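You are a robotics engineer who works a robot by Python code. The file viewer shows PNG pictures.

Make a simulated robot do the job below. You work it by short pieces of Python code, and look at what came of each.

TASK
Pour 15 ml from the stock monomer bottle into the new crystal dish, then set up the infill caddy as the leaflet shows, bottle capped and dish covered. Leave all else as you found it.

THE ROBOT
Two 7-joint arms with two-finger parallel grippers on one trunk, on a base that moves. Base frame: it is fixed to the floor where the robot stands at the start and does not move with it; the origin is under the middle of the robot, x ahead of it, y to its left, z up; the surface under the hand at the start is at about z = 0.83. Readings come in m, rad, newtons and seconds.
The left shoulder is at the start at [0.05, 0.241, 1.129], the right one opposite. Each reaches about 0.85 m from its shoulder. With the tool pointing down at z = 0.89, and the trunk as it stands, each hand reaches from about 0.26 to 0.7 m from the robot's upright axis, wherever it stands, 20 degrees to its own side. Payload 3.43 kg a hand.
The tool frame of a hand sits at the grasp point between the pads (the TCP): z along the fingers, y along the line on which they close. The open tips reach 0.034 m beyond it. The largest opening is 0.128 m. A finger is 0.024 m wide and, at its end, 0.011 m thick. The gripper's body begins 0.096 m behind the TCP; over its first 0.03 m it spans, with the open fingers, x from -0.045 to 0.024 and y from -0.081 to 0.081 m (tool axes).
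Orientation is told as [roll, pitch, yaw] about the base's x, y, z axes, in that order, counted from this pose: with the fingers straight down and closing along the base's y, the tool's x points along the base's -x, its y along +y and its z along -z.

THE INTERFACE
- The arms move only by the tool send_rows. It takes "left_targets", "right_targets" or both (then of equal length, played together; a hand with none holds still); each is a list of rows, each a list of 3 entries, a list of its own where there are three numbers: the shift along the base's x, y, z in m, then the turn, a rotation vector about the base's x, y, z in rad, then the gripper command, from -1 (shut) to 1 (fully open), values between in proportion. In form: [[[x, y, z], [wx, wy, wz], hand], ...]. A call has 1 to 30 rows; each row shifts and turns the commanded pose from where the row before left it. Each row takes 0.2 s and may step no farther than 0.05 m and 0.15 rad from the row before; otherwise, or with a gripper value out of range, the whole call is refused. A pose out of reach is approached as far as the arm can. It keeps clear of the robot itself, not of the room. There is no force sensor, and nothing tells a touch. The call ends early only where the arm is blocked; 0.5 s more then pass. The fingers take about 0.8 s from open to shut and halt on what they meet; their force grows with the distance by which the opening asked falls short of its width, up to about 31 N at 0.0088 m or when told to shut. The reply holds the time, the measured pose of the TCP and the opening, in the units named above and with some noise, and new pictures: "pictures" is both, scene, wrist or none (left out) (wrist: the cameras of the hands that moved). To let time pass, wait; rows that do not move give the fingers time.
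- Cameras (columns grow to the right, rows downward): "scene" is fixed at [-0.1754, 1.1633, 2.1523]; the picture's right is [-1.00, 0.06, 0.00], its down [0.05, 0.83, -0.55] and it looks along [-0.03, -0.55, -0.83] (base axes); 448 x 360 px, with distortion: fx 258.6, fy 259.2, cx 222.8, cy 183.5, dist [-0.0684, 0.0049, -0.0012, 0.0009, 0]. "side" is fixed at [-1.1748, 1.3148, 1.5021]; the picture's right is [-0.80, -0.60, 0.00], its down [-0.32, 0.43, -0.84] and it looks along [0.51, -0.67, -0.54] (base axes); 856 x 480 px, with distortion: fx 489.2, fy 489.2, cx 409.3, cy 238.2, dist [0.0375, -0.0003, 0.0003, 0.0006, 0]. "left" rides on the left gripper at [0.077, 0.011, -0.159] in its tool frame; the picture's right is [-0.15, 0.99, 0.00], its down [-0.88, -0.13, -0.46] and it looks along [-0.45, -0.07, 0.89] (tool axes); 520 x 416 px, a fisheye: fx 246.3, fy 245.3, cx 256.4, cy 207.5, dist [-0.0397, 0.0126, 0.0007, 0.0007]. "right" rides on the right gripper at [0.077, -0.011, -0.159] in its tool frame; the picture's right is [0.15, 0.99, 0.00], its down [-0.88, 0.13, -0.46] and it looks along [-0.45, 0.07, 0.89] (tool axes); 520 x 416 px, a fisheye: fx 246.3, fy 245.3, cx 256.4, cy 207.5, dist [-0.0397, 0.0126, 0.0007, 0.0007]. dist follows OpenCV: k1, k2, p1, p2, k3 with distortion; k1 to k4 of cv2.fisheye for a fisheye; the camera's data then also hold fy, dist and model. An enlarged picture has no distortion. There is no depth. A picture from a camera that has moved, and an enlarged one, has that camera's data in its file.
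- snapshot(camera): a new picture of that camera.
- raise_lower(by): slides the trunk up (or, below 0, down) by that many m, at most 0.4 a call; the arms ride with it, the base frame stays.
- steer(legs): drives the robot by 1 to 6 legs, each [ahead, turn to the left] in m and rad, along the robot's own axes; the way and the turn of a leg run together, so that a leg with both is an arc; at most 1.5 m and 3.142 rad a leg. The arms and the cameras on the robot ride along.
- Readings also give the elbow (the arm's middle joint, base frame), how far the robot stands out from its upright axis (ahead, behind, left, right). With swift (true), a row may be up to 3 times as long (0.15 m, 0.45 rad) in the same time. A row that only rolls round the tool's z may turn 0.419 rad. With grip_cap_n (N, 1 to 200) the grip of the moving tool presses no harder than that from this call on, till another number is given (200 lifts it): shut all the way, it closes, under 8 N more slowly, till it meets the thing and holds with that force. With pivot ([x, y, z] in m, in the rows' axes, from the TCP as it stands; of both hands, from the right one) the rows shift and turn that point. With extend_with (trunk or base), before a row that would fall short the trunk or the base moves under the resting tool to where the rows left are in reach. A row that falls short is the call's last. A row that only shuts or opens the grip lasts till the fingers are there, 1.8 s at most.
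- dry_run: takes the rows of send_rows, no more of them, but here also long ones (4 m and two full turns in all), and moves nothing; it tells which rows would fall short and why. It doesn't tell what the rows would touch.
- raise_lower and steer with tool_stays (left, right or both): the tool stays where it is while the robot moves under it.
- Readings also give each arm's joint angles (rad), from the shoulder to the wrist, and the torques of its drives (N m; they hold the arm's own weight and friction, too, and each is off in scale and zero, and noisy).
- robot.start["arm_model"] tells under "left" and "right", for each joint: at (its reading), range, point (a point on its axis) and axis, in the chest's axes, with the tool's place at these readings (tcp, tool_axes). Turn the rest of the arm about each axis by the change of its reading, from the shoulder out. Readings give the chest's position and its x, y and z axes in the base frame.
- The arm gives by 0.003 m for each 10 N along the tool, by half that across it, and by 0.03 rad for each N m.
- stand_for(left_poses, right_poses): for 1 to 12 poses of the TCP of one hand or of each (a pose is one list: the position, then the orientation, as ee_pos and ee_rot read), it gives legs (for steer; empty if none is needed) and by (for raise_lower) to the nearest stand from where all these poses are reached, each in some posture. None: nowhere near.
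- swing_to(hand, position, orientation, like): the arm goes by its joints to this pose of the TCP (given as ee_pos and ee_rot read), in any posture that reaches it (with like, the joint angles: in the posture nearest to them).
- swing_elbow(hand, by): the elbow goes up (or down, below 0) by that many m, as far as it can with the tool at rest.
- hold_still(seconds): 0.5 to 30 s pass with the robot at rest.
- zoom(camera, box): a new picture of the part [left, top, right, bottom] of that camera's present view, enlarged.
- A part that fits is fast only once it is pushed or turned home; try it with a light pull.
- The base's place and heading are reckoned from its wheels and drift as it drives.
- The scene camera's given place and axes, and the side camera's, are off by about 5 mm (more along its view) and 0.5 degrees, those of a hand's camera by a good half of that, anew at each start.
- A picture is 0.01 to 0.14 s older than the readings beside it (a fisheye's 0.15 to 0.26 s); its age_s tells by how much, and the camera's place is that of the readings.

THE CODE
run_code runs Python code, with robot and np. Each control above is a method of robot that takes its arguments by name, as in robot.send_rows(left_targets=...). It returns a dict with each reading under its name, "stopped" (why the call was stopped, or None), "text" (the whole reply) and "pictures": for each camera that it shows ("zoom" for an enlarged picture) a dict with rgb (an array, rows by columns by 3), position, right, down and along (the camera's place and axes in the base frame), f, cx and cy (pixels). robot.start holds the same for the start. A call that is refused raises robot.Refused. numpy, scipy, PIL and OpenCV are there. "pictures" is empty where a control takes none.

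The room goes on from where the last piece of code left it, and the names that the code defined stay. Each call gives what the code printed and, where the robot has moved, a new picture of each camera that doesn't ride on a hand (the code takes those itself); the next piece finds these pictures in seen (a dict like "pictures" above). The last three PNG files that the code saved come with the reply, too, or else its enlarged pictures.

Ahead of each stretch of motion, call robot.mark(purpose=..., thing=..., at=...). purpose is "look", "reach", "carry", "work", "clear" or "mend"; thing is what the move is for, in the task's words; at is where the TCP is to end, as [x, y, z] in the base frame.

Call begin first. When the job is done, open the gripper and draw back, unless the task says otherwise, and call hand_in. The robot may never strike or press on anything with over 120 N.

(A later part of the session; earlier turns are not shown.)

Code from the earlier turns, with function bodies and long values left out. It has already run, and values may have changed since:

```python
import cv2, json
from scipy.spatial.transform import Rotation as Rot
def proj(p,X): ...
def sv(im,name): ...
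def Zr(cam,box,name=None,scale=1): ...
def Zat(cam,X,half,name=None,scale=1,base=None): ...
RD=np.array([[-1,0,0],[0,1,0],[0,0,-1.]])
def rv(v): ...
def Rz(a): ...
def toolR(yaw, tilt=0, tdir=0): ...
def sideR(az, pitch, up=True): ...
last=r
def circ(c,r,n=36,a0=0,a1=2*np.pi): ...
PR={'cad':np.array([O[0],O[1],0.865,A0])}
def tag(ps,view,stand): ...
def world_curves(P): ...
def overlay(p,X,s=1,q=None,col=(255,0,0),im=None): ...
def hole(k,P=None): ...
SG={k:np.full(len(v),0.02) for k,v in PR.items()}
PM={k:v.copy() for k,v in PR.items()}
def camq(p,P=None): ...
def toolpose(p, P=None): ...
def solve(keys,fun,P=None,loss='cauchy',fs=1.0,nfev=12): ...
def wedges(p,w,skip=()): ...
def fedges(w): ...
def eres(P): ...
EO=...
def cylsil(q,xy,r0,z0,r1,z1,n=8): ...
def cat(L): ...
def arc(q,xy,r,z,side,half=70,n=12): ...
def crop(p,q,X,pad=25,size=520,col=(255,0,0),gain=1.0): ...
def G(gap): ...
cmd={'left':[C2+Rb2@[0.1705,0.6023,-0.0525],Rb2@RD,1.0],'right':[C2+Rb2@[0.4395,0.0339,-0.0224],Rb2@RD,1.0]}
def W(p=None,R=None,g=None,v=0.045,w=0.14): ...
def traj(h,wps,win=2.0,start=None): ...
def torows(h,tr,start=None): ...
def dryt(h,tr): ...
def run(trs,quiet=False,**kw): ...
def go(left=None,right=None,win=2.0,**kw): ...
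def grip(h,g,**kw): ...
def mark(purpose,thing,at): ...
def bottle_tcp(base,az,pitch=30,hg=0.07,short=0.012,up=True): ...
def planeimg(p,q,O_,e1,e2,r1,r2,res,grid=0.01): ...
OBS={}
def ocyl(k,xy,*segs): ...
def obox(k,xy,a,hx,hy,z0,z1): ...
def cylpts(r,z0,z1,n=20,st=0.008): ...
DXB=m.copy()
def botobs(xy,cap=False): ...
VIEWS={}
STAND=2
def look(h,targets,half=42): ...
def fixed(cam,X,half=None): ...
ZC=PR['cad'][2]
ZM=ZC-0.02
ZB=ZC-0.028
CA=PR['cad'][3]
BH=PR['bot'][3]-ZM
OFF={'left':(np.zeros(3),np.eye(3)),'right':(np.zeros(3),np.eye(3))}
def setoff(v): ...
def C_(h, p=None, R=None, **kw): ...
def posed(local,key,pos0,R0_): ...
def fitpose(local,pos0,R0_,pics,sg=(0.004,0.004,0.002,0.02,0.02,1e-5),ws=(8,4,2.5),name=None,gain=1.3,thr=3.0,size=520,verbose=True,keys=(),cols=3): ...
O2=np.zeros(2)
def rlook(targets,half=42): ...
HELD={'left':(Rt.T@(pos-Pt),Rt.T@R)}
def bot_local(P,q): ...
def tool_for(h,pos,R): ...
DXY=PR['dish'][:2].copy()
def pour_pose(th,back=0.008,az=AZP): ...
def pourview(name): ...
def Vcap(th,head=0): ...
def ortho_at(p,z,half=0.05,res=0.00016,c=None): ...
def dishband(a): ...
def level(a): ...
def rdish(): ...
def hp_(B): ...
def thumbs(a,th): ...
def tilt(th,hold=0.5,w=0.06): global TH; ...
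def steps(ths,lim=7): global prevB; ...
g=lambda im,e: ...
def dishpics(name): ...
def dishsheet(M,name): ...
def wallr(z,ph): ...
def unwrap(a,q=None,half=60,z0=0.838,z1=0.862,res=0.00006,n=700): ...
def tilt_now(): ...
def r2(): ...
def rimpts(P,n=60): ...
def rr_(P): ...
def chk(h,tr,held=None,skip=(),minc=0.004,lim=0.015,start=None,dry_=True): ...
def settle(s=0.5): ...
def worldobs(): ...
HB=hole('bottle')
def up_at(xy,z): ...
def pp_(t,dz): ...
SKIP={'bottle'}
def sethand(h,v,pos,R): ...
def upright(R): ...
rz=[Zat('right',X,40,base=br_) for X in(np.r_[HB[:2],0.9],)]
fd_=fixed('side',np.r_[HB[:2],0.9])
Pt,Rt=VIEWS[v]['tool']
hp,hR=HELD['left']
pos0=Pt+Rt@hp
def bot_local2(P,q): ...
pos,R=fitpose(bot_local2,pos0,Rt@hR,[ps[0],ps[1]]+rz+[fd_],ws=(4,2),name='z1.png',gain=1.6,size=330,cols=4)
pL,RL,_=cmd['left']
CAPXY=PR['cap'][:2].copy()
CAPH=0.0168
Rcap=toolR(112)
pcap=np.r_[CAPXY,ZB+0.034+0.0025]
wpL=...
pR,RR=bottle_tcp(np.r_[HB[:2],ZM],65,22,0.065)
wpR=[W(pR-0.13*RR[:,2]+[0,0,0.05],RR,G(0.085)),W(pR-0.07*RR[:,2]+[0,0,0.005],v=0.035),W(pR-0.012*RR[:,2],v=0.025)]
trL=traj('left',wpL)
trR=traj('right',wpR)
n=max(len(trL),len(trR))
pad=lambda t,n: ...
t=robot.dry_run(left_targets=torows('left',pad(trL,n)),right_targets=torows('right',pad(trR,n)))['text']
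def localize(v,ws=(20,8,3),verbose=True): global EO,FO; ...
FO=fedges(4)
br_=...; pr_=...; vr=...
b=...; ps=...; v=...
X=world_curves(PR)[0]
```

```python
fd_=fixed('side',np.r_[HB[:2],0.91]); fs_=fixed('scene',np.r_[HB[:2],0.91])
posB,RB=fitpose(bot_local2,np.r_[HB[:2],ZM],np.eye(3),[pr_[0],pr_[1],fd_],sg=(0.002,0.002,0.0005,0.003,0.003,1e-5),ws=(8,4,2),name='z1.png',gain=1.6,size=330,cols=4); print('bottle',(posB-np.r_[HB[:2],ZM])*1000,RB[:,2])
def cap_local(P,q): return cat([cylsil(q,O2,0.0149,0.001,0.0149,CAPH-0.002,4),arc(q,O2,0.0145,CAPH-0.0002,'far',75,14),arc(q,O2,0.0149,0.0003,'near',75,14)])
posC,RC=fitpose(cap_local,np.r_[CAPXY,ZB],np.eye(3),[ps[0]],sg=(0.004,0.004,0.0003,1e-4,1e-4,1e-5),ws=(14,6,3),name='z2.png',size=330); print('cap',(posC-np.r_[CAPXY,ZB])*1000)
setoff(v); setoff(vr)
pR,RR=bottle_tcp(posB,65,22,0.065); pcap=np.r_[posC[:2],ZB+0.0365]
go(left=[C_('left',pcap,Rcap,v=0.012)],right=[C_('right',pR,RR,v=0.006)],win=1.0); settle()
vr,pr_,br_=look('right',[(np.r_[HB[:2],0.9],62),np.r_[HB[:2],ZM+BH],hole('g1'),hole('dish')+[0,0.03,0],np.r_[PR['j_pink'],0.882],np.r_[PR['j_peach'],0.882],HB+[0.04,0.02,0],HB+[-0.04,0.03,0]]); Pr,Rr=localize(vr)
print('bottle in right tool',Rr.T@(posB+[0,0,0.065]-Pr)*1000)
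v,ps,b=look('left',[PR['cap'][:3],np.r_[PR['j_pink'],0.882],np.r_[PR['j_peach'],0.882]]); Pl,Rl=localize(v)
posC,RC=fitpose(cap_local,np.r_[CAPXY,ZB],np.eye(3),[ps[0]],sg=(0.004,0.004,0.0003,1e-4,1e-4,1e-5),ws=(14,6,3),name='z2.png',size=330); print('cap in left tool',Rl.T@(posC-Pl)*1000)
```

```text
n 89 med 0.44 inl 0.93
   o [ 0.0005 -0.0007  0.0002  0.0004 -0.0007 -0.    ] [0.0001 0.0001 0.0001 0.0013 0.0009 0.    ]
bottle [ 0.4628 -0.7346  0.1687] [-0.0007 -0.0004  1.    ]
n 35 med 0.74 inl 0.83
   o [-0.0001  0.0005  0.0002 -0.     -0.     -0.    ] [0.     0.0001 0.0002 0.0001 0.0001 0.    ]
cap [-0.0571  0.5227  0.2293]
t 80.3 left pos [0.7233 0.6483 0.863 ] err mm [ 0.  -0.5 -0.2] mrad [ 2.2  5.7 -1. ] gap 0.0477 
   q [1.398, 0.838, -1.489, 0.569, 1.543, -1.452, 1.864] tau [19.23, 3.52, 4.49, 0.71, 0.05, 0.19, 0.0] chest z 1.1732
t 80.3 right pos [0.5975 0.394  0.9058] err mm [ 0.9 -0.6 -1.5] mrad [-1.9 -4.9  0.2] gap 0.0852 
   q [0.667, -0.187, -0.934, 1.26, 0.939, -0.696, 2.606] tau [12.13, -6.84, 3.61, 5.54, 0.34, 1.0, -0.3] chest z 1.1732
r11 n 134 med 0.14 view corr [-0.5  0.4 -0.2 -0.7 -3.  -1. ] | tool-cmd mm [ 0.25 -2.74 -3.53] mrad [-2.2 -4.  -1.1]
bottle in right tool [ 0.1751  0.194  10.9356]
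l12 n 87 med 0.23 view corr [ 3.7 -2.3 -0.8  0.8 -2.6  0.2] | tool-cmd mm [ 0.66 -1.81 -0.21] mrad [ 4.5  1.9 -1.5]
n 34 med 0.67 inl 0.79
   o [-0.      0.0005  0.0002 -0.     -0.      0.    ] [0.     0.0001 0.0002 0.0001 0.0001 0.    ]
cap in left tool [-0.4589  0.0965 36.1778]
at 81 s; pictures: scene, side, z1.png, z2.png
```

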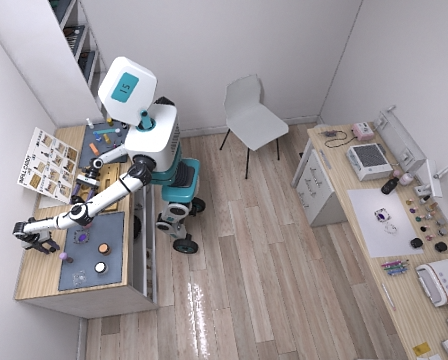

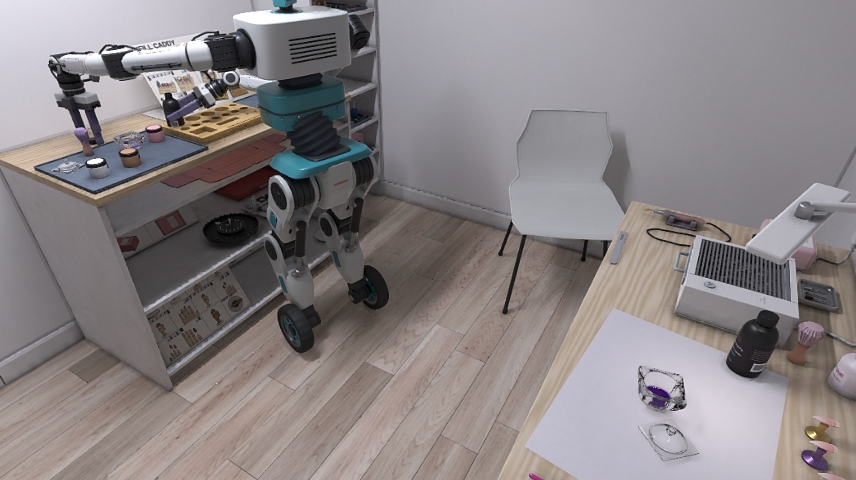

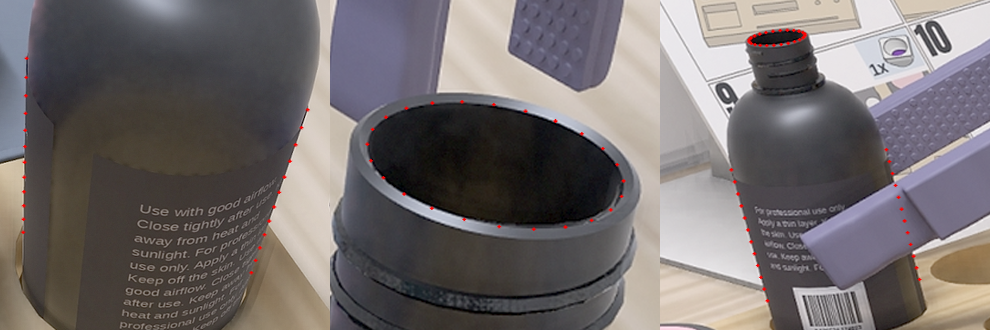

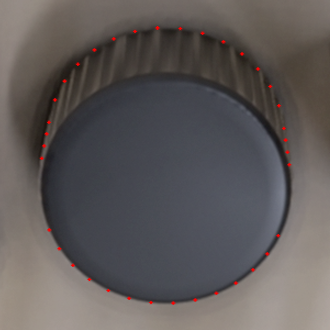

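```python
run({'left':[[cmd['left'][0],cmd['left'][1],-1]],'right':[[cmd['right'][0],cmd['right'][1],-1]]})
sethand('left',v,posC,Rl@RD.T)
HELD['left']=(HELD['left'][0]*[1,0,1],RD.T.copy())
ZMOUTH=ZM+BH; heldC=cylpts(0.015,0,CAPH)@HELD['left'][1].T+HELD['left'][0]
Rc0=Rz(np.radians(112))
def cap_at(xy,z,R=None): return tool_for('left',np.r_[xy[:2],z],Rc0 if R is None else R)
del OBS['cap']
tr=traj('left',[W(cmd['left'][0]+[-0.003,-0.003,0.05],v=0.03),C_('left',*cap_at([0.66,0.53],ZMOUTH+0.03)),C_('left',*cap_at(posB,ZMOUTH+0.03)),C_('left',*cap_at(posB,ZMOUTH+0.005),v=0.015)])
chk('left',tr,heldC,skip=('held:bench','hand:bench'),minc=0.003)
mark('carry','bottle cap',cap_at(posB,ZMOUTH-0.014)[0]); run({'left':tr}); settle()
def look_neck():
    global vr,pr_,br_,v,ps,b,fd_,fs_
    vr,pr_,br_=look('right',[(np.r_[HB[:2],0.9],62),(np.r_[HB[:2],ZMOUTH+0.003],50),hole('g1'),hole('dish')+[0,0.03,0],np.r_[PR['j_pink'],0.882],np.r_[PR['j_peach'],0.882],HB+[0.04,0.02,0],HB+[-0.04,0.03,0]]); localize(vr)
    v,ps,b=look('left',[np.r_[HB[:2],ZMOUTH],hole('g1'),hole('dish'),hole('white'),hole('g4'),hole('b1'),np.r_[PR['j_pink'],0.882]]); localize(v)
    fd_=fixed('side',np.r_[HB[:2],ZMOUTH-0.01],40)
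look_neck()
def bot_local3(P,q): return cat([cylsil(q,O2,0.0292,0.025,0.0292,0.09,12),cylsil(q,O2,0.0116,BH-0.003,0.0116,BH-0.0005,3),arc(q,O2,P['rin'][0],BH,'near',80,12)])
posB,RB=fitpose(bot_local3,posB,np.eye(3),[pr_[0],pr_[1],fd_],sg=(0.002,0.002,0.0005,0.005,0.005,1e-5),ws=(8,4,2),name='z1.png',gain=1.6,size=400); neck=posB+RB[:,2]*BH
Pt,Rt=VIEWS[v]['tool']; hp,hR=HELD['left']; pos0=Pt+Rt@hp
posC,RC=fitpose(cap_local,pos0,Rt@hR,[ps[0],pr_[1],fd_],sg=(0.002,0.002,0.001,0.02,0.02,1e-5),ws=(10,5,2.5),name='z2.png',size=400,gain=1.6)
print('bottle',(posB-np.r_[HB[:2],ZM])*1000,RB[:,2],'pred cap-neck',(pos0-neck)*1000,'cap-neck',(posC-neck)*1000,RC[:,2])
```

```text
t 82.1 left pos [0.7233 0.6487 0.863 ] err mm [ 0.  -0.1 -0.2] mrad [2.9 3.8 0. ] gap 0.0287 
   q [1.398, 0.84, -1.489, 0.571, 1.543, -1.452, 1.866] tau [19.6, 3.58, 4.43, 0.44, 0.01, 0.06, -0.04] chest z 1.1731
t 82.1 right pos [0.5979 0.3945 0.9057] err mm [ 1.3 -0.1 -1.6] mrad [-1.5  0.7 -1.8] gap 0.0562 
   q [0.667, -0.187, -0.932, 1.26, 0.937, -0.702, 2.611] tau [12.28, -6.55, 3.53, 4.92, 0.28, 0.94, -0.24] chest z 1.1731
rows 12 clear {'held:bottle': (5.2, 11), 'hand:bottle': (6.8, 11)} | every row is in reach
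t 84.8 left pos [0.6002 0.4018 1.0091] err mm [-0.6 -0.6 -1. ] mrad [-0.7  4.1  1.7] gap 0.0287 
   q [1.616, 0.951, -1.412, 1.698, 1.627, -1.759, 2.901] tau [17.16, -0.37, 8.18, -0.04, -0.03, 0.15, -0.05] chest z 1.1745
r13 n 124 med 0.19 view corr [ 1.1  2.2  2.   1.4 -3.6 -2.4] | tool-cmd mm [ 0.33 -2.48 -3.31] mrad [-2.   2.6 -1.2]
l14 n 194 med 0.22 view corr [ 0.5 -2.2 -0.9  0.4 -3.4 -1. ] | tool-cmd mm [-0.06 -1.34 -2.62] mrad [1.6 1.1 1.2]
n 58 med 0.28 inl 0.84
   o [-0.0003  0.0004 -0.0009  0.0014  0.0036 -0.    ] [0.0001 0.0001 0.0001 0.0012 0.0013 0.    ]
n 62 med 0.49 inl 0.81
   o [ 0.0008 -0.0011  0.0002 -0.0064 -0.0236  0.    ] [0.     0.0001 0.     0.0046 0.0046 0.    ]
bottle [ 0.1618 -0.3388 -0.7162] [ 0.0036 -0.0014  1.    ] pred cap-neck [-0.8839  0.1583  3.3006] cap-neck [-0.1027 -0.9734  3.5228] [-0.0244  0.0093  0.9997]
at 85 s; pictures: scene, side, z1.png, z2.png
```

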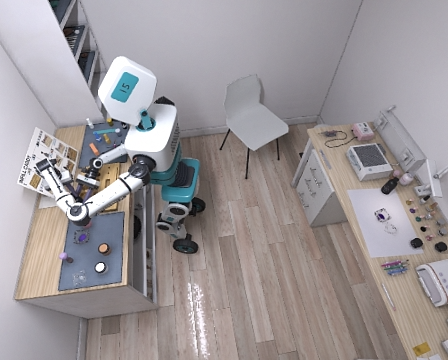

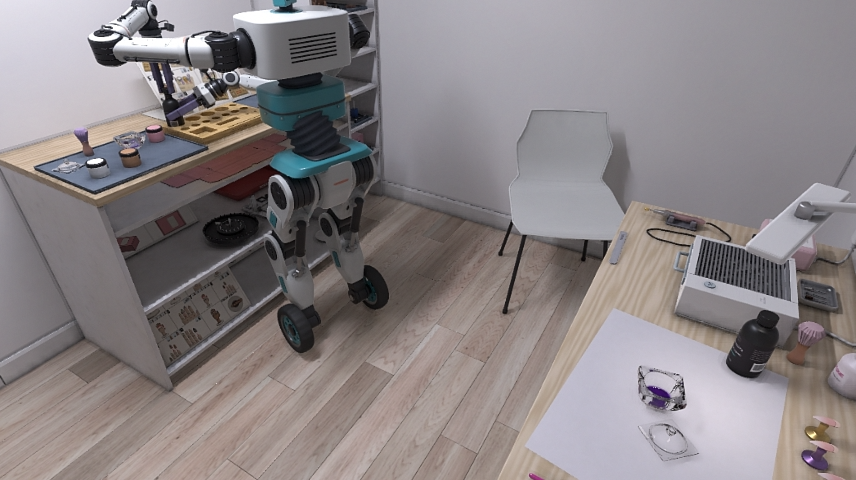

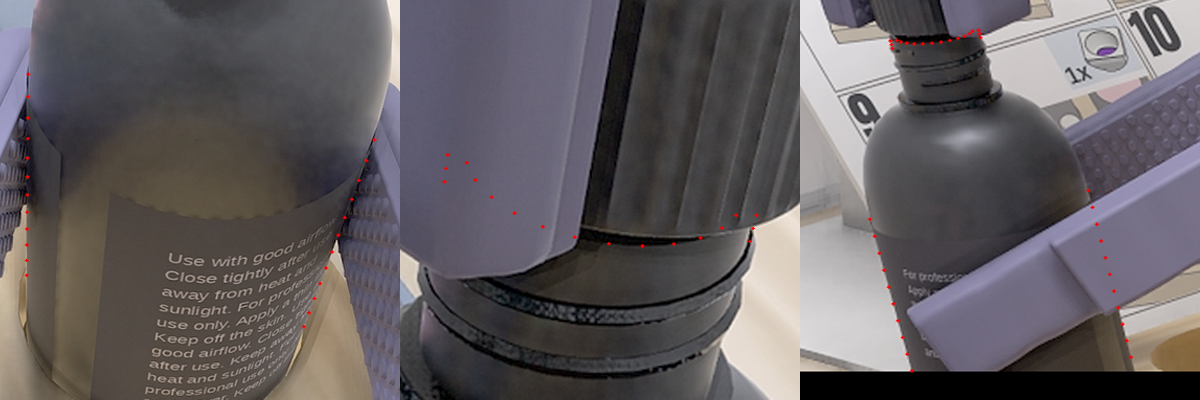

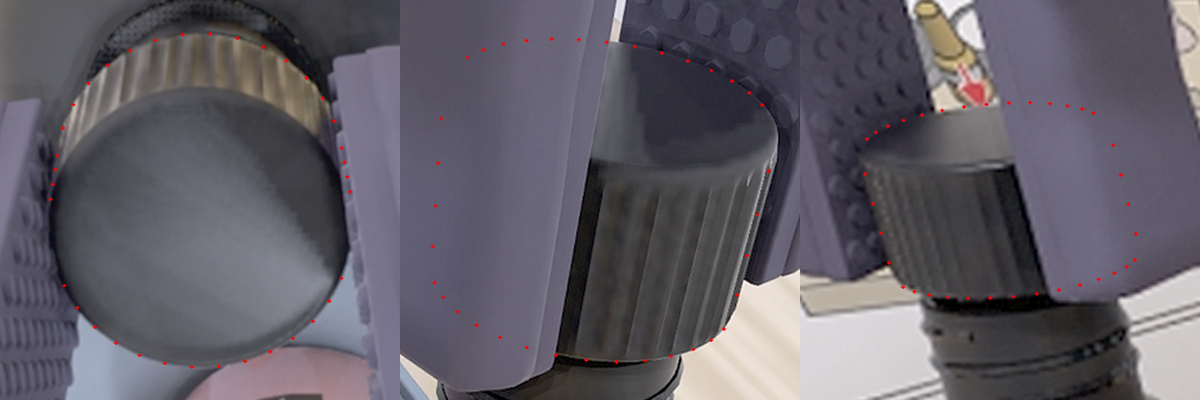

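```python
pcm=(pos0+posC)/2; sethand('left',v,pcm,Rt@hR)
mark('work','bottle cap',cap_at(neck,neck[2]-0.014)[0])
go(left=[C_('left',*cap_at(neck,neck[2]+0.002),v=0.003),C_('left',*cap_at(neck,neck[2]-0.008),v=0.004)],win=1.0); settle()
def neck_state(name='z1.png'):
    look_neck(); Pt,Rt=VIEWS[v]['tool']; hp,hR=HELD['left']; p=Pt+Rt@hp; want=cmd['left'][0]+OFF['left'][0]+OFF['left'][1]@cmd['left'][1]@hp
    print('cap bottom - mouth (by hand pose) mm',np.round((p-neck)*1000,2),'asked',np.round((want-neck)*1000,2),'tau L',last['left_joint torques'],'tau R',last['right_joint torques'],'gap',last['left_finger_gap'],'q7',last['left_joint angles'][6])
    ims=[]
    for pic in(pr_[1],fd_):
        q=camq(pic); e1=np.cross(neck-q['position'],[0,0,1]); e1/=np.linalg.norm(e1)
        ims.append(g(planeimg(pic,q,neck,e1,np.array([0,0,-1.]),(-0.03,0.03),(-0.025,0.035),0.00012,0.005),0.7))
    sv(np.hstack(ims),name)
neck_state()
```

```text
t 86.4 left pos [0.602  0.4039 0.9992] err mm [0.7 1.2 0.5] mrad [-3.2  2.3  4.4] gap 0.0287 
   q [1.597, 0.956, -1.419, 1.702, 1.611, -1.738, 2.897] tau [17.07, -0.59, 8.17, -0.27, -0.03, 0.16, -0.03] chest z 1.1745
r15 n 124 med 0.21 view corr [ 0.9  2.   2.1  1.3 -3.6 -2.4] | tool-cmd mm [ 0.62 -2.67 -3.33] mrad [-2.   2.8 -1.7]
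l16 n 181 med 0.23 view corr [ 0.8 -1.6 -0.6  1.6 -1.5 -0.4] | tool-cmd mm [ 0.37 -0.81 -1.78] mrad [-0.9  2.6  3.9]
cap bottom - mouth (by hand pose) mm [ 0.37  0.44 -7.16] asked [ 0.  0. -8.] tau L [18.21, -0.74, 8.62, 0.05, -0.05, 0.32, -0.04] tau R [11.41, -7.06, 3.27, 5.82, 0.56, 0.82, -0.31] gap 0.0287 q7 2.897
at 87 s; pictures: scene, side, z1.png
```

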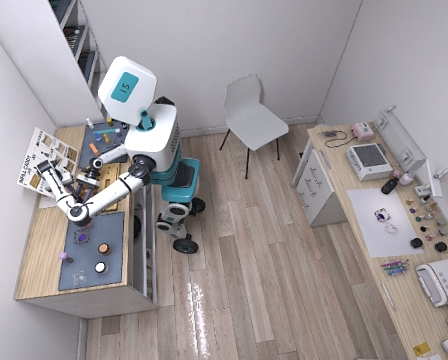

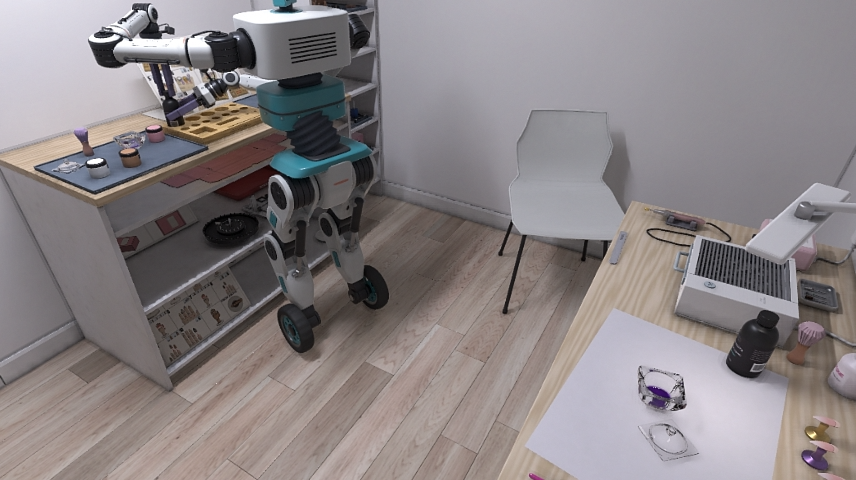

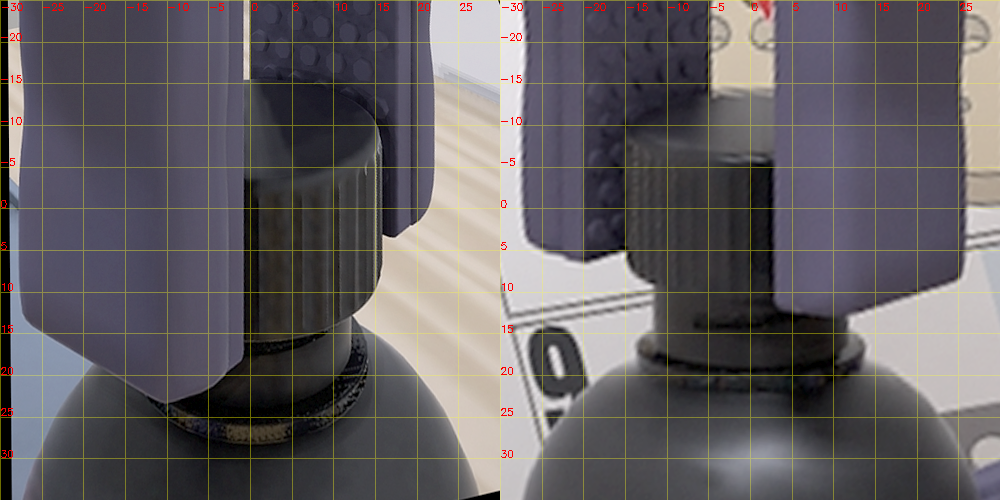

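```python
setoff(v)
go(left=[C_('left',*cap_at(neck,neck[2]-0.0118),v=0.003)],win=1.0); settle(); neck_state()
```

```text
t 87.6 left pos [0.6004 0.403  0.9975] err mm [-0.5  0.8  3.4] mrad [-3.5  3.7  7.1] gap 0.0287 
   q [1.593, 0.955, -1.419, 1.703, 1.609, -1.738, 2.899] tau [13.5, -1.88, 6.55, 0.47, -0.04, 0.84, 0.01] chest z 1.1746
r17 n 124 med 0.19 view corr [ 1.2  1.1  2.5  1.2 -3.6 -2.5] | tool-cmd mm [ 0.51 -2.87 -3.38] mrad [-0.6  1.1 -1.8]
l18 n 177 med 0.21 view corr [ 0.4 -3.4  1.6  0.2 -2.1 -1.2] | tool-cmd mm [ 0.1  -0.58  1.83] mrad [-0.1  3.   0.5]
cap bottom - mouth (by hand pose) mm [-0.28  0.26 -8.19] asked [  0.    0.  -11.8] tau L [14.52, -0.28, 6.52, 0.1, -0.3, 0.81, -0.06] tau R [11.1, -7.95, 2.51, 6.64, 0.61, 0.79, -0.2] gap 0.0287 q7 2.889
at 88 s; pictures: scene, side, z1.png
```

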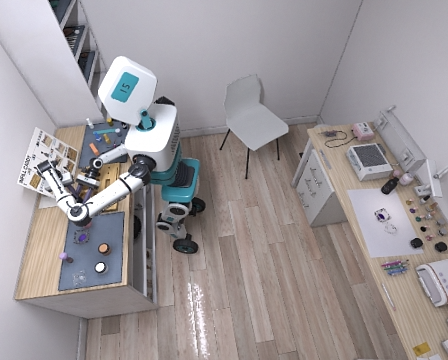

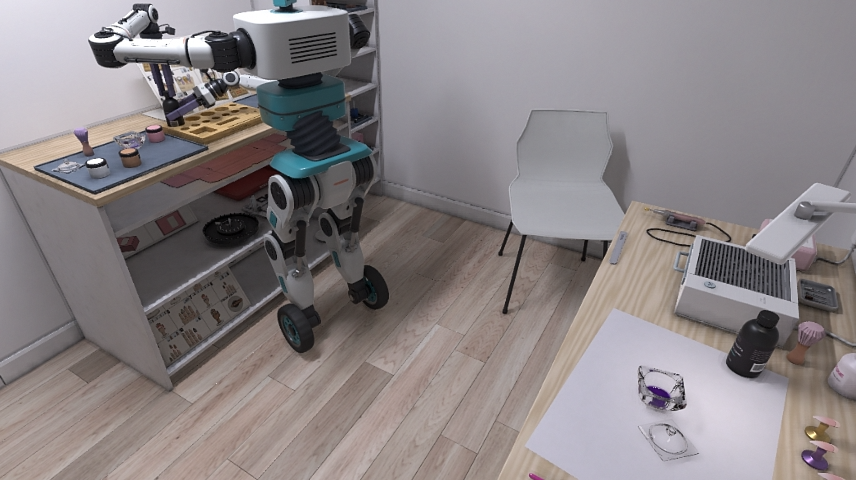

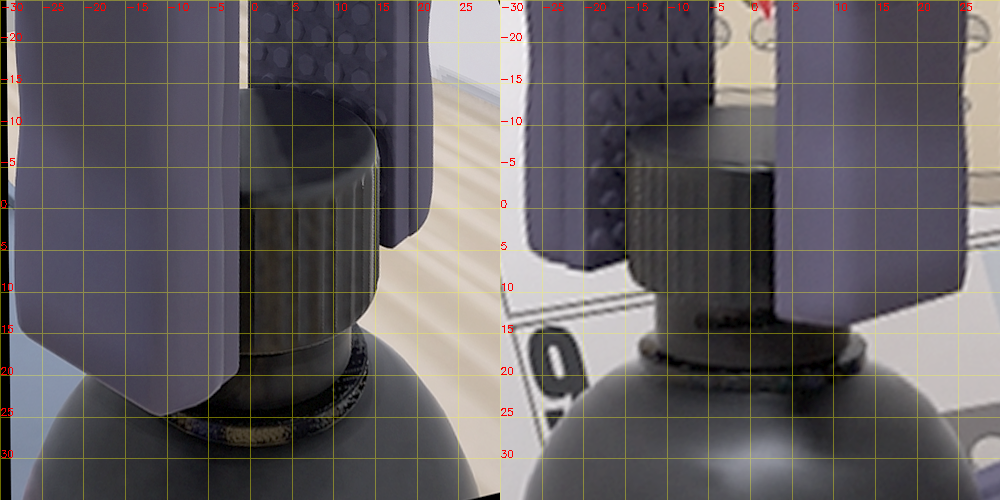

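```python
def roll_tr(h,angle,dz=0.0,step=0.36,g_=None):
    p,R,g0=cmd[h]; n=int(np.ceil(abs(angle)/step))+1; w=np.ones(n); w[0]=w[-1]=0.5; s=np.cumsum(w)/w.sum()
    return [[p+[0,0,dz*k],R@Rz(angle*k),g0 if g_ is None else g_] for k in s]   # angle>0: clockwise seen from above
tr=roll_tr('left',5.65,-0.002); print(len(tr),dryt('left',tr))
try: run({'left':tr})
except robot.Refused as e:
    print('refused',e); run({'left':roll_tr('left',5.65,0)})
settle(); neck_state()
```

```text
17 every row is in reach
t 92.1 left pos [0.6003 0.4018 0.9938] err mm [-0.6 -0.4  1.7] mrad [-1.8  3.1  1.9] gap 0.0287 
   q [1.56, 0.955, -1.393, 1.707, 1.59, -1.738, -2.758] tau [14.43, 1.04, 7.01, -0.18, -0.71, 0.77, -0.05] chest z 1.1778
r19 n 125 med 0.17 view corr [-0.6  2.2  0.4  1.9 -2.5 -1.3] | tool-cmd mm [ 1.28 -2.98 -3.38] mrad [-2.9  0.1 -4. ]
l20 n 160 med 0.37 view corr [ 0.8 -3.  -0.7  0.3 -2.8 -1.2] | tool-cmd mm [ 0.19 -0.81  0.25] mrad [-2.1  0.1 -0.2]
cap bottom - mouth (by hand pose) mm [ -0.04   0.12 -11.77] asked [  0.04   0.16 -13.8 ] tau L [14.59, 0.74, 6.39, -0.41, -0.53, 0.63, -0.03] tau R [11.89, -7.83, 3.08, 6.19, 0.83, 0.66, -0.26] gap 0.0287 q7 -2.758
at 93 s; pictures: scene, side, z1.png
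```

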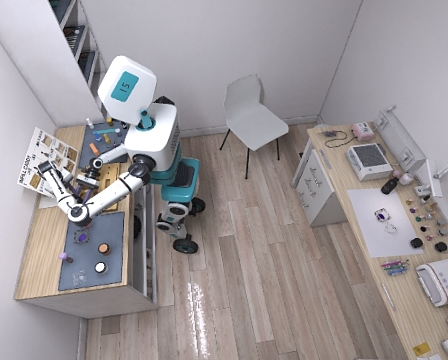

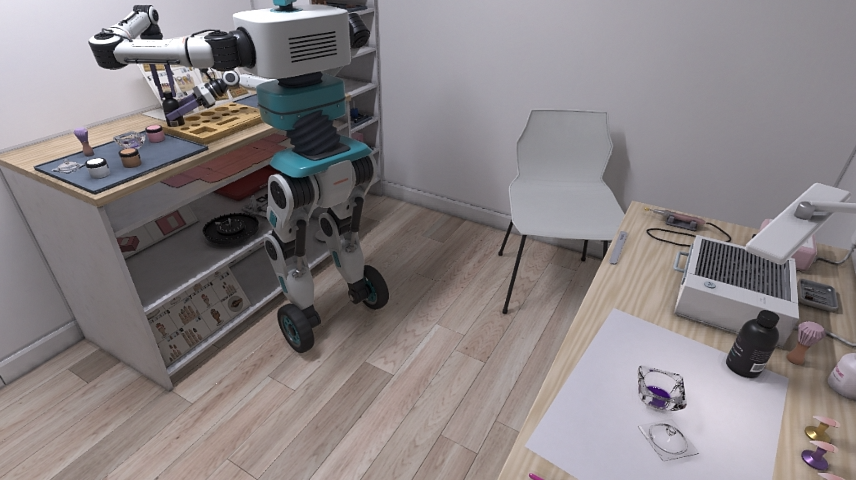

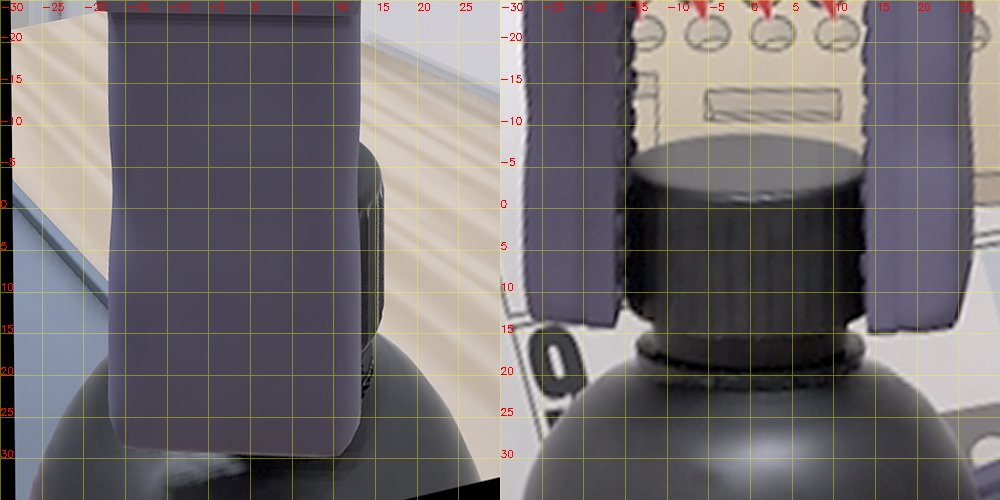

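```python
p,R,_=cmd['left']; run({'left':[[p+[0,0,0.0015],R,G(0.044)]]*2},quiet=True)
run({'left':roll_tr('left',-5.65,0,step=0.41)}); grip('left',-1)
run({'left':roll_tr('left',4.6,-0.0038)}); settle(); neck_state()
```

```text
t 97.0 left pos [0.6004 0.4034 0.9943] err mm [-0.5  1.2  0.7] mrad [-1.7  4.4  3.1] gap 0.0436 
   q [1.635, 0.956, -1.471, 1.698, 1.63, -1.717, 2.894] tau [17.89, -0.43, 8.97, 0.24, 0.01, 0.03, -0.05] chest z 1.1707
t 98.0 left pos [0.6003 0.4034 0.9946] err mm [-0.6  1.2  1. ] mrad [-2.4  6.3  3.1] gap 0.0285 
   q [1.635, 0.955, -1.47, 1.7, 1.632, -1.719, 2.894] tau [17.24, -0.17, 8.21, -0.32, -0.15, 0.13, -0.03] chest z 1.1705
t 101.2 left pos [0.6013 0.4026 0.9924] err mm [0.4 0.4 2.6] mrad [-2.  -3.7 21.1] gap 0.0284 
   q [1.569, 0.955, -1.398, 1.705, 1.59, -1.737, -1.686] tau [13.54, -1.55, 6.39, 1.09, 0.59, -0.26, -0.45] chest z 1.1734
r21 n 123 med 0.11 view corr [-0.1  2.4  0.9  0.4 -3.  -1.5] | tool-cmd mm [ 0.14 -2.63 -3.29] mrad [ -4.9  -8.1 -17.4]
l22 n 155 med 0.36 view corr [-0.2  1.9  0.1  1.7 -0.4 -1.2] | tool-cmd mm [2.76 0.2  1.27] mrad [-0.3 -0.1 21.5]
cap bottom - mouth (by hand pose) mm [  2.38   1.41 -13.05] asked [ -0.1    0.37 -16.1 ] tau L [14.0, -0.91, 6.03, 1.55, 0.64, -0.23, -0.45] tau R [12.48, -6.73, 3.48, 5.47, 0.54, 1.1, -0.14] gap 0.0283 q7 -1.688
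at 102 s; pictures: scene, side, z1.png
```

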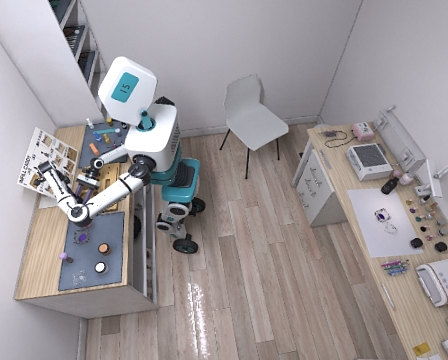

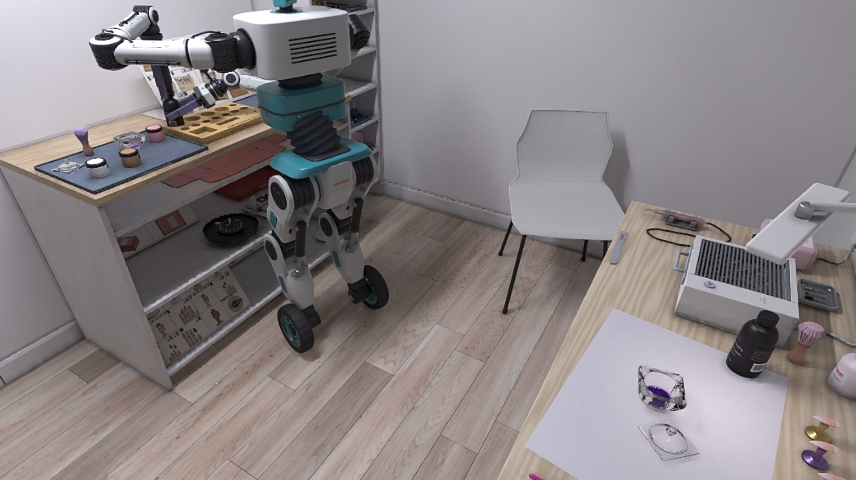

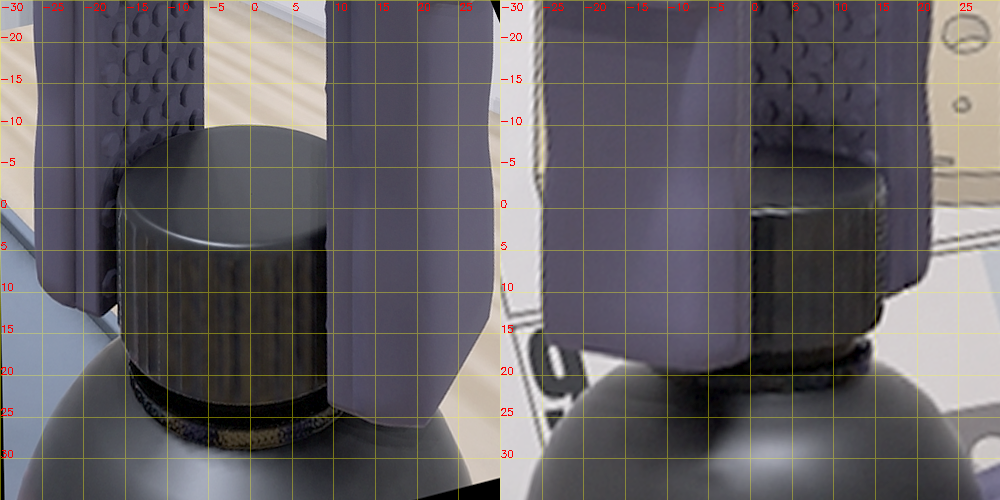

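```python
posB,RB=fitpose(lambda P,q:cat([cylsil(q,O2,0.0292,0.025,0.0292,0.09,12),cylsil(q,O2,0.0138,BH-0.019,0.0138,BH-0.018,2)]),posB,np.eye(3),[pr_[0],pr_[1],fd_],sg=(0.002,0.002,0.0001,0.005,0.005,1e-5),ws=(8,4,2))
posC,RC=fitpose(cap_local,neck+[0,0,-0.014],np.eye(3),[ps[0],pr_[1],fd_],sg=(0.002,0.002,0.002,0.002,0.002,1e-5),ws=(10,5,2.5),name='z2.png',size=400,gain=1.6)
print('cap - mouth',(posC-neck)*1000,'bottle',(posB-np.r_[HB[:2],ZM])*1000,RB[:,2])
def label(p):
    q=camq(p); ph=np.radians(np.linspace(170,320,600))[None]; z=np.linspace(ZM+0.085,ZM+0.025,240)[:,None]
    X=np.stack([posB[0]+0.0292*np.cos(ph)+0*z,posB[1]+0.0292*np.sin(ph)+0*z,z+0*ph],-1); uv=proj(q,X).astype(np.float32); return g(cv2.remap(p['rgb'].astype(np.uint8),uv[...,0],uv[...,1],cv2.INTER_CUBIC),0.6)
sv(np.vstack([label(VIEWS['r19']['ps'][0]),label(pr_[0])]),'z1.png')
```

```text
n 41 med 0.38 inl 0.85
   o [ 0.0009  0.0004  0.      0.0061 -0.01   -0.    ] [0.0001 0.0002 0.0001 0.0023 0.0015 0.    ]
n 68 med 0.85 inl 0.72
   o [-0.0011 -0.0005  0.0013  0.0019 -0.0017 -0.    ] [0.     0.     0.     0.0019 0.0019 0.    ]
cap - mouth [ -1.1447  -0.4971 -12.6867] bottle [ 1.1029  0.0199 -0.7162] [-0.01   -0.0061  0.9999]
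at 102 s; pictures: z2.png, z1.png
```

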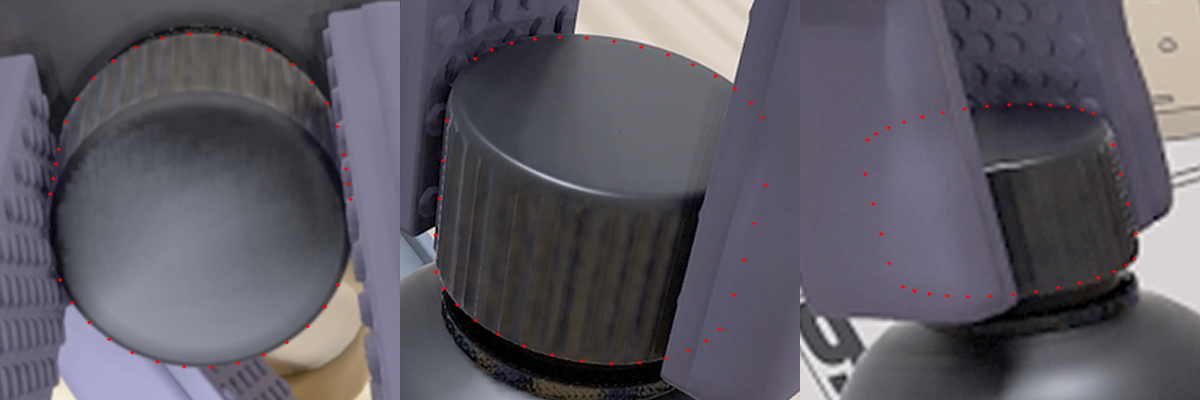

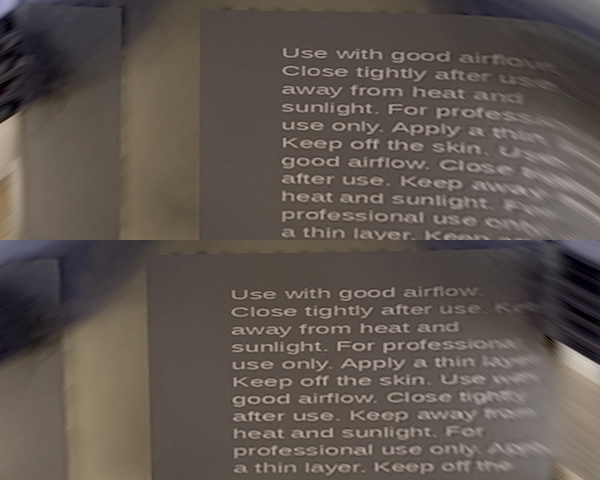

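```python
zo=Zr('side',[725,300,795,385]); zo['view']=None; zo['stand']=None; zo2=Zr('scene',[372,165,412,200]); zo2['view']=None; zo2['stand']=None
zo3=Zr('side',[745,304,790,340]); zo3['view']=None; zo3['stand']=None
sv(np.hstack([g(zo['rgb'][:,200:660],0.6),g(cv2.resize(zo2['rgb'].astype(np.uint8),(599,479)),0.6),g(zo3['rgb'][:,150:720],0.5)]),'z1.png')
```

```text
at 102 s; pictures: z1.png
```

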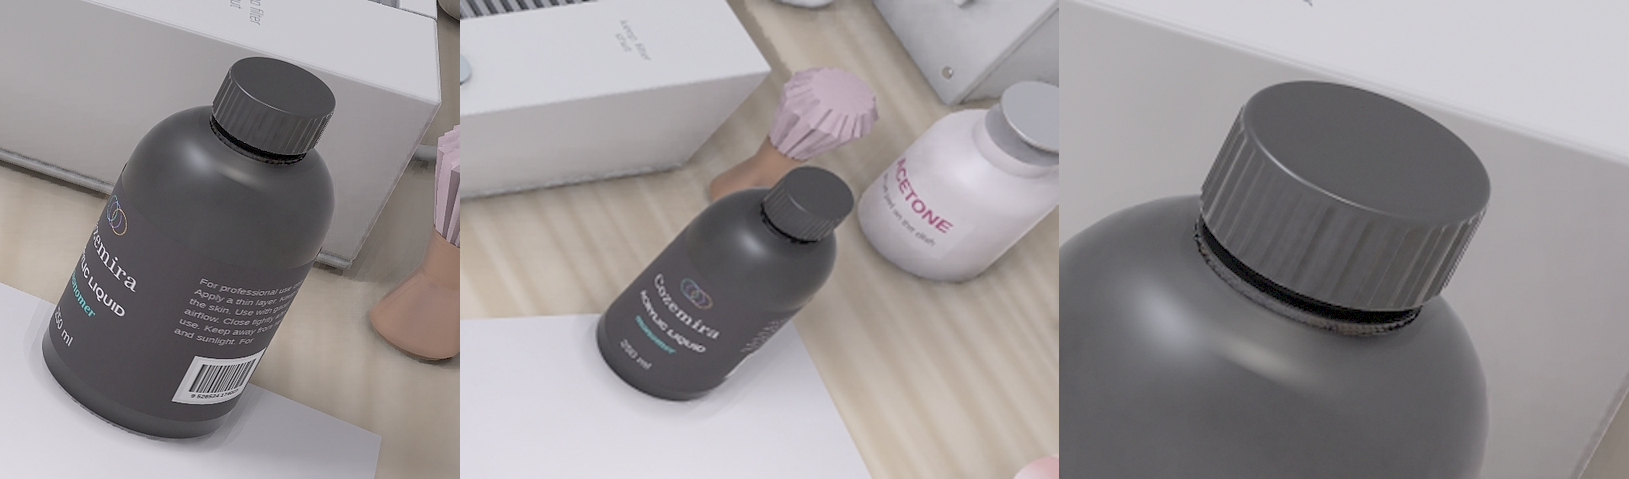

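```python
def both(trL,trR):
    n=max(len(trL),len(trR)); a_,b_=pad(trL,n),pad(trR,n)
    ix=np.unique(np.round(np.linspace(0,n-1,min(n,30))).astype(int))
    t=robot.dry_run(left_targets=torows('left',[a_[i] for i in ix]),right_targets=torows('right',[b_[i] for i in ix]))['text']; print('both:',t[:300]); assert t.startswith('every')
ocyl('bottle',HB,(0.0292,ZM,ZM+0.1),(0.024,ZM,ZM+0.11),(0.015,ZM,ZM+0.138))
for k in('pink','white','peach'): ocyl('j_'+k,PR['j_'+k],(0.0274,ZM,0.882))
for k,xy in dict(blue=(0.607,-0.122),gold=(0.535,-0.097),black=(0.452,-0.247),purple=(0.477,-0.29),whiteg=(0.70,-0.26)).items(): ocyl(k,xy,(0.016,ZM,0.92))
ocyl('silver',(0.472,-0.168),(0.018,ZM,0.89)); ocyl('goldpot',(0.56,-0.285),(0.018,ZM,0.89)); ocyl('buffer',(0.63,-0.04),(0.05,ZM,0.87))
OFF['left']=(np.array([0.0005,-0.001,-0.0018]),np.eye(3))
YJ=np.degrees(CA)-90; RJ=toolR(YJ); ZJ=ZM+0.0275+0.034; JH=PR['jar'][0]-ZM
mark('clear','bottle cap',cmd['left'][0]+[0,0,0.04])
run({'left':[[cmd['left'][0]+[0,0,0.002],cmd['left'][1],G(0.05)]]*2,'right':[[cmd['right'][0],cmd['right'][1],-1]]*2},quiet=True)
pj=np.r_[PR['j_pink'],ZJ]; pR,RR,_=cmd['right']
trL=traj('left',[W(cmd['left'][0]+[0,0,0.036],v=0.025),C_('left',pj+[0,0,0.115],RJ,g=G(0.074)),C_('left',pj+[0,0,0.04]),C_('left',pj,v=0.022)])
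trR=[[pR,RR,G(0.08)]]*2+traj('right',[W(pR-0.06*RR[:,2]+[0,0,0.005],v=0.03),W(pR-0.12*RR[:,2]+[0,0,0.05],sideR(70,32)),W([0.47,-0.08,1.06],toolR(-8),G(0.04))],start=[pR,RR,G(0.08)])
chk('left',trL,dry_=False); chk('right',trR,dry_=False,start=[pR,RR,G(0.08)]); both(trL,trR)
mark('reach','pink powder jar',pj); run({'left':trL,'right':trR})
grip('left',-1)
v,ps,b=look('left',[np.r_[PR['j_pink'],0.882],hole('g1'),hole('dish'),hole('white'),hole('g4')]); localize(v)
vr,pr_,br_=look('right',[hole('dust'),hole('p1'),hole('b1'),hole('white'),hole('g3'),hole('slot'),hole('dish')]); localize(vr)
sv(np.hstack([b['rgb'],br_['rgb']]).astype(np.uint8),'z1.png')
```

```text
rows 15 clear {'hand:bottle': (9.7, 0), 'hand:j_pink': (9.2, 14)} | every
rows 22 clear {'hand:bottle': (9.9, 0)} | every
both: every row is in reach
t 107.4 left pos [0.5572 0.5076 0.8989] err mm [ 0.3 -0.3  1. ] mrad [-5.3  2.5  5. ] gap 0.0737 
   q [1.452, 1.306, -1.555, 1.873, 1.517, -1.484, -0.717] tau [11.94, 1.61, 7.89, 0.45, -0.05, 0.12, -0.02] chest z 1.173
t 107.4 right pos [ 0.469  -0.0791  1.0588] err mm [-1.   0.9 -1.2] mrad [-1.3 -1.8  0.6] gap 0.04 
   q [1.752, 0.791, -1.408, 1.82, 1.77, -1.817, 1.018] tau [12.83, -0.31, 6.37, -2.18, -0.01, -0.04, -0.16] chest z 1.173
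t 108.7 left pos [0.5574 0.5076 0.8987] err mm [ 0.5 -0.3  0.8] mrad [-3.3  2.7  5. ] gap 0.0534 
   q [1.452, 1.306, -1.555, 1.873, 1.515, -1.484, -0.716] tau [12.71, 2.4, 8.05, 0.51, 0.02, 0.05, -0.03] chest z 1.173
l23 n 62 med 0.13 view corr [ 0.2 -1.8  2.4 -0.3 -1.2 -0.1] | tool-cmd mm [ 0.63 -0.23 -0.86] mrad [-3.5 -1.4  7.8]
r24 n 1280 med 0.19 view corr [-0.9  0.2 -1.4  1.  -0.9 -1.6] | tool-cmd mm [-0.09  0.24 -2.21] mrad [-0.3 -2.2 -3.7]
at 109 s; pictures: scene, side, z1.png
```

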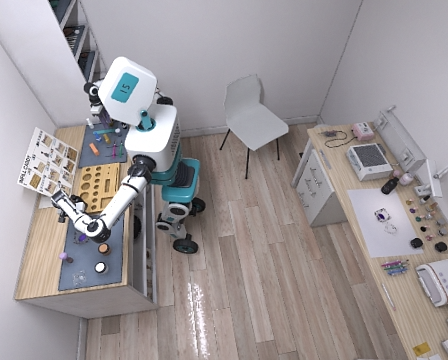

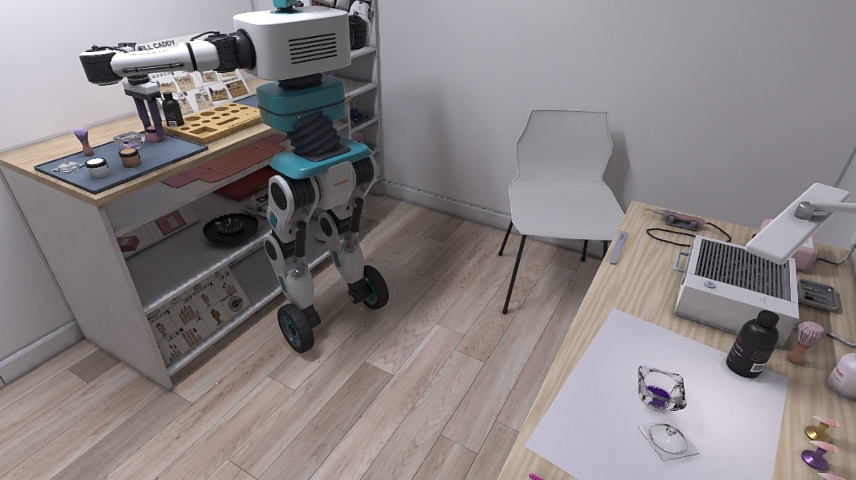

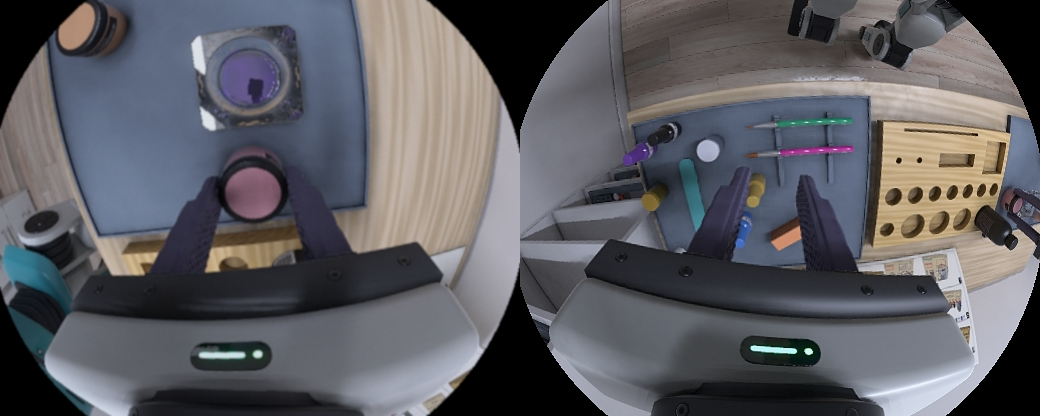

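```python
def check_caddy(apply=False):
    global EO,FO
    pics=[fixed('scene',hole(k),25) for k in('p1','g3','dish')]+[fixed('side',hole(k),48) for k in('g1','g4')]
    old=PR['cad'].copy(); sgo=SG['cad'].copy(); PM['cad']=old.copy(); SG['cad']=np.array([0.003,0.003,1e-6,0.01]); FO_=FO; FO=[]
    for w in(6,2.5):
        EO=[o for o in(wedges(p,w,SKIP|{'j_pink','j_white','j_peach'}) for p in pics) if o]; r,sd=solve(['cad'],eres,nfev=5)
    FO=FO_; print('caddy shift mm/mrad',np.round((PR['cad']-old)*1000,2),'n',len(r),'med %.2f'%np.median(np.abs(r))); SG['cad']=sgo
    if not apply: PR['cad']=old
check_caddy()
vg,gel1,bg=look('right',[hole('p1'),hole('b1'),hole('dust'),(0.47,-0.17,0.87),(0.46,-0.26,0.87),(0.56,-0.28,0.86),(0.535,-0.1,0.88),(0.607,-0.12,0.88),(0.63,-0.04,0.85),(0.55,-0.2,0.84),(0.47,0.02,0.85),(0.47,-0.07,0.85),(0.69,-0.26,0.87)]); localize(vg)
def jar_local(P,q): return cat([circ((0,0,JH),P['jar'][1],40),cylsil(q,O2,0.0269,0.006,0.0269,0.03,5)])
def jar_top(P,q): return circ((0,0,JH),P['jar'][1],40)
heldJ=None
def jar_in_hand(k,v):
    global heldJ
    pos,R=fitpose(jar_top,np.r_[PR['j_'+k],ZM],np.eye(3),[VIEWS[v]['ps'][0]],sg=(0.004,0.004,0.0003,1e-4,1e-4,1e-5),ws=(20,8,3),verbose=False)
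    Pt,Rt=VIEWS[v]['tool']; HELD['left']=(Rt.T@(pos-Pt),Rt.T@R); print('jar in tool',HELD['left'][0]*1000)
    heldJ=cylpts(0.0274,0,JH)@HELD['left'][1].T+HELD['left'][0]
jar_in_hand('pink',v)
def obj_at(h,xy,z,R=np.eye(3)): return tool_for(h,np.r_[xy[:2],z],R)
def jar_hover(k,via=()):
    H=hole(k); SKIP.add('j_'+k); OBS.pop('j_'+k,None); p0=cmd['left'][0]; zc=0.897
    tr=traj('left',[W([p0[0],p0[1],p0[2]+zc-ZM],v=0.035)]+[C_('left',*obj_at('left',w_,zc+0.005)) for w_ in via]+[C_('left',*obj_at('left',H,zc)),C_('left',*obj_at('left',H,ZC+0.006),v=0.025)])
    chk('left',tr,heldJ,skip=('held:matL','held:bench'))
    mark('carry',k+' powder jar',obj_at('left',H,ZM)[0]); run({'left':tr}); settle()
def jar_measure(k,name='z1.png'):
    global v,ps,b
    H=hole(k); p0,R0_=cmd['left'][0]+OFF['left'][0],cmd['left'][1]; hp,hR=HELD['left']; top=p0+R0_@(hp+hR@[0,0,JH])
    oth=[o for o in('pink','white','peach','dust','g1','g2','g3','g4','g5','p1','p2') if o not in SKIP and o!=k and np.linalg.norm(hole(o)-H)<0.125]
    sk=set(SKIP); SKIP.add(k)
    v,ps,b=look('left',[(top,48)]+[hole(o) for o in oth]+[hole('buffer'),hole('dish'),H+[0.04,0,0]]); Pt,Rt=localize(v); SKIP.clear(); SKIP.update(sk)
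    rz=Zat('right',top-[0,0,0.02],24,base=br_); rz['view']=vr; rz['stand']=STAND; fs_=fixed('scene',top-[0,0,0.02],25); fd_=fixed('side',top-[0,0,0.02],40)
    pos0=Pt+Rt@hp
    pos,R=fitpose(jar_top,pos0,Rt@hR,[ps[0],rz,fs_,fd_],sg=(0.002,0.002,0.0007,0.003,0.003,1e-5),ws=(8,4,2.5),verbose=False)
    X=cat([circ(H,PR['h_'+k][2],40),circ(pos+R[:,2]*JH,0.021,30),circ(pos,0.0265,30)])[0]
    sv(np.hstack([crop(p,camq(p),X,10,330) for p in(ps[0],rz,fs_,fd_)]),name)
    print('predicted',np.round((pos0-H)*1000,2),'fitted',np.round((pos-H)*1000,2),'axis',R[:,2]); return pos,R
jar_hover('pink',via=[(0.53,0.46),(0.535,0.35)]); pos,R=jar_measure('pink')
```

```text
caddy shift mm/mrad [ 0.08 -0.06 -0.    0.14] n 1345 med 0.24
r25 n 480 med 0.16 view corr [-1.6  0.7 -1.1  1.2 -0.7 -1.3] | tool-cmd mm [ 0.05  0.31 -1.98] mrad [-1.  -1.7 -3.4]
jar in tool [-0.5202 -0.2647 62.448 ]
rows 11 clear {'held:bottle': (10.1, 7), 'held:caddy': (7.8, 10)} | every row is in reach
t 111.3 left pos [0.6058 0.3292 0.9254] err mm [-1.6  0.3  0.5] mrad [-1.4  0.9  7.2] gap 0.0534 
   q [1.47, 0.768, -1.48, 1.651, 1.499, -1.592, -0.398] tau [19.11, 1.12, 8.57, 0.82, 0.0, 0.05, -0.03] chest z 1.1777
l26 n 257 med 0.32 view corr [ 0.6  0.9 -0.6  1.3 -1.6 -0.4] | tool-cmd mm [-1.   -0.03 -0.55] mrad [1.  2.  5.4]
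predicted [-1.62  1.03  7.25] fitted [-1.58  1.09  7.42] axis [ 0.0011 -0.0006  1.    ]
at 112 s; pictures: scene, side, z1.png
```

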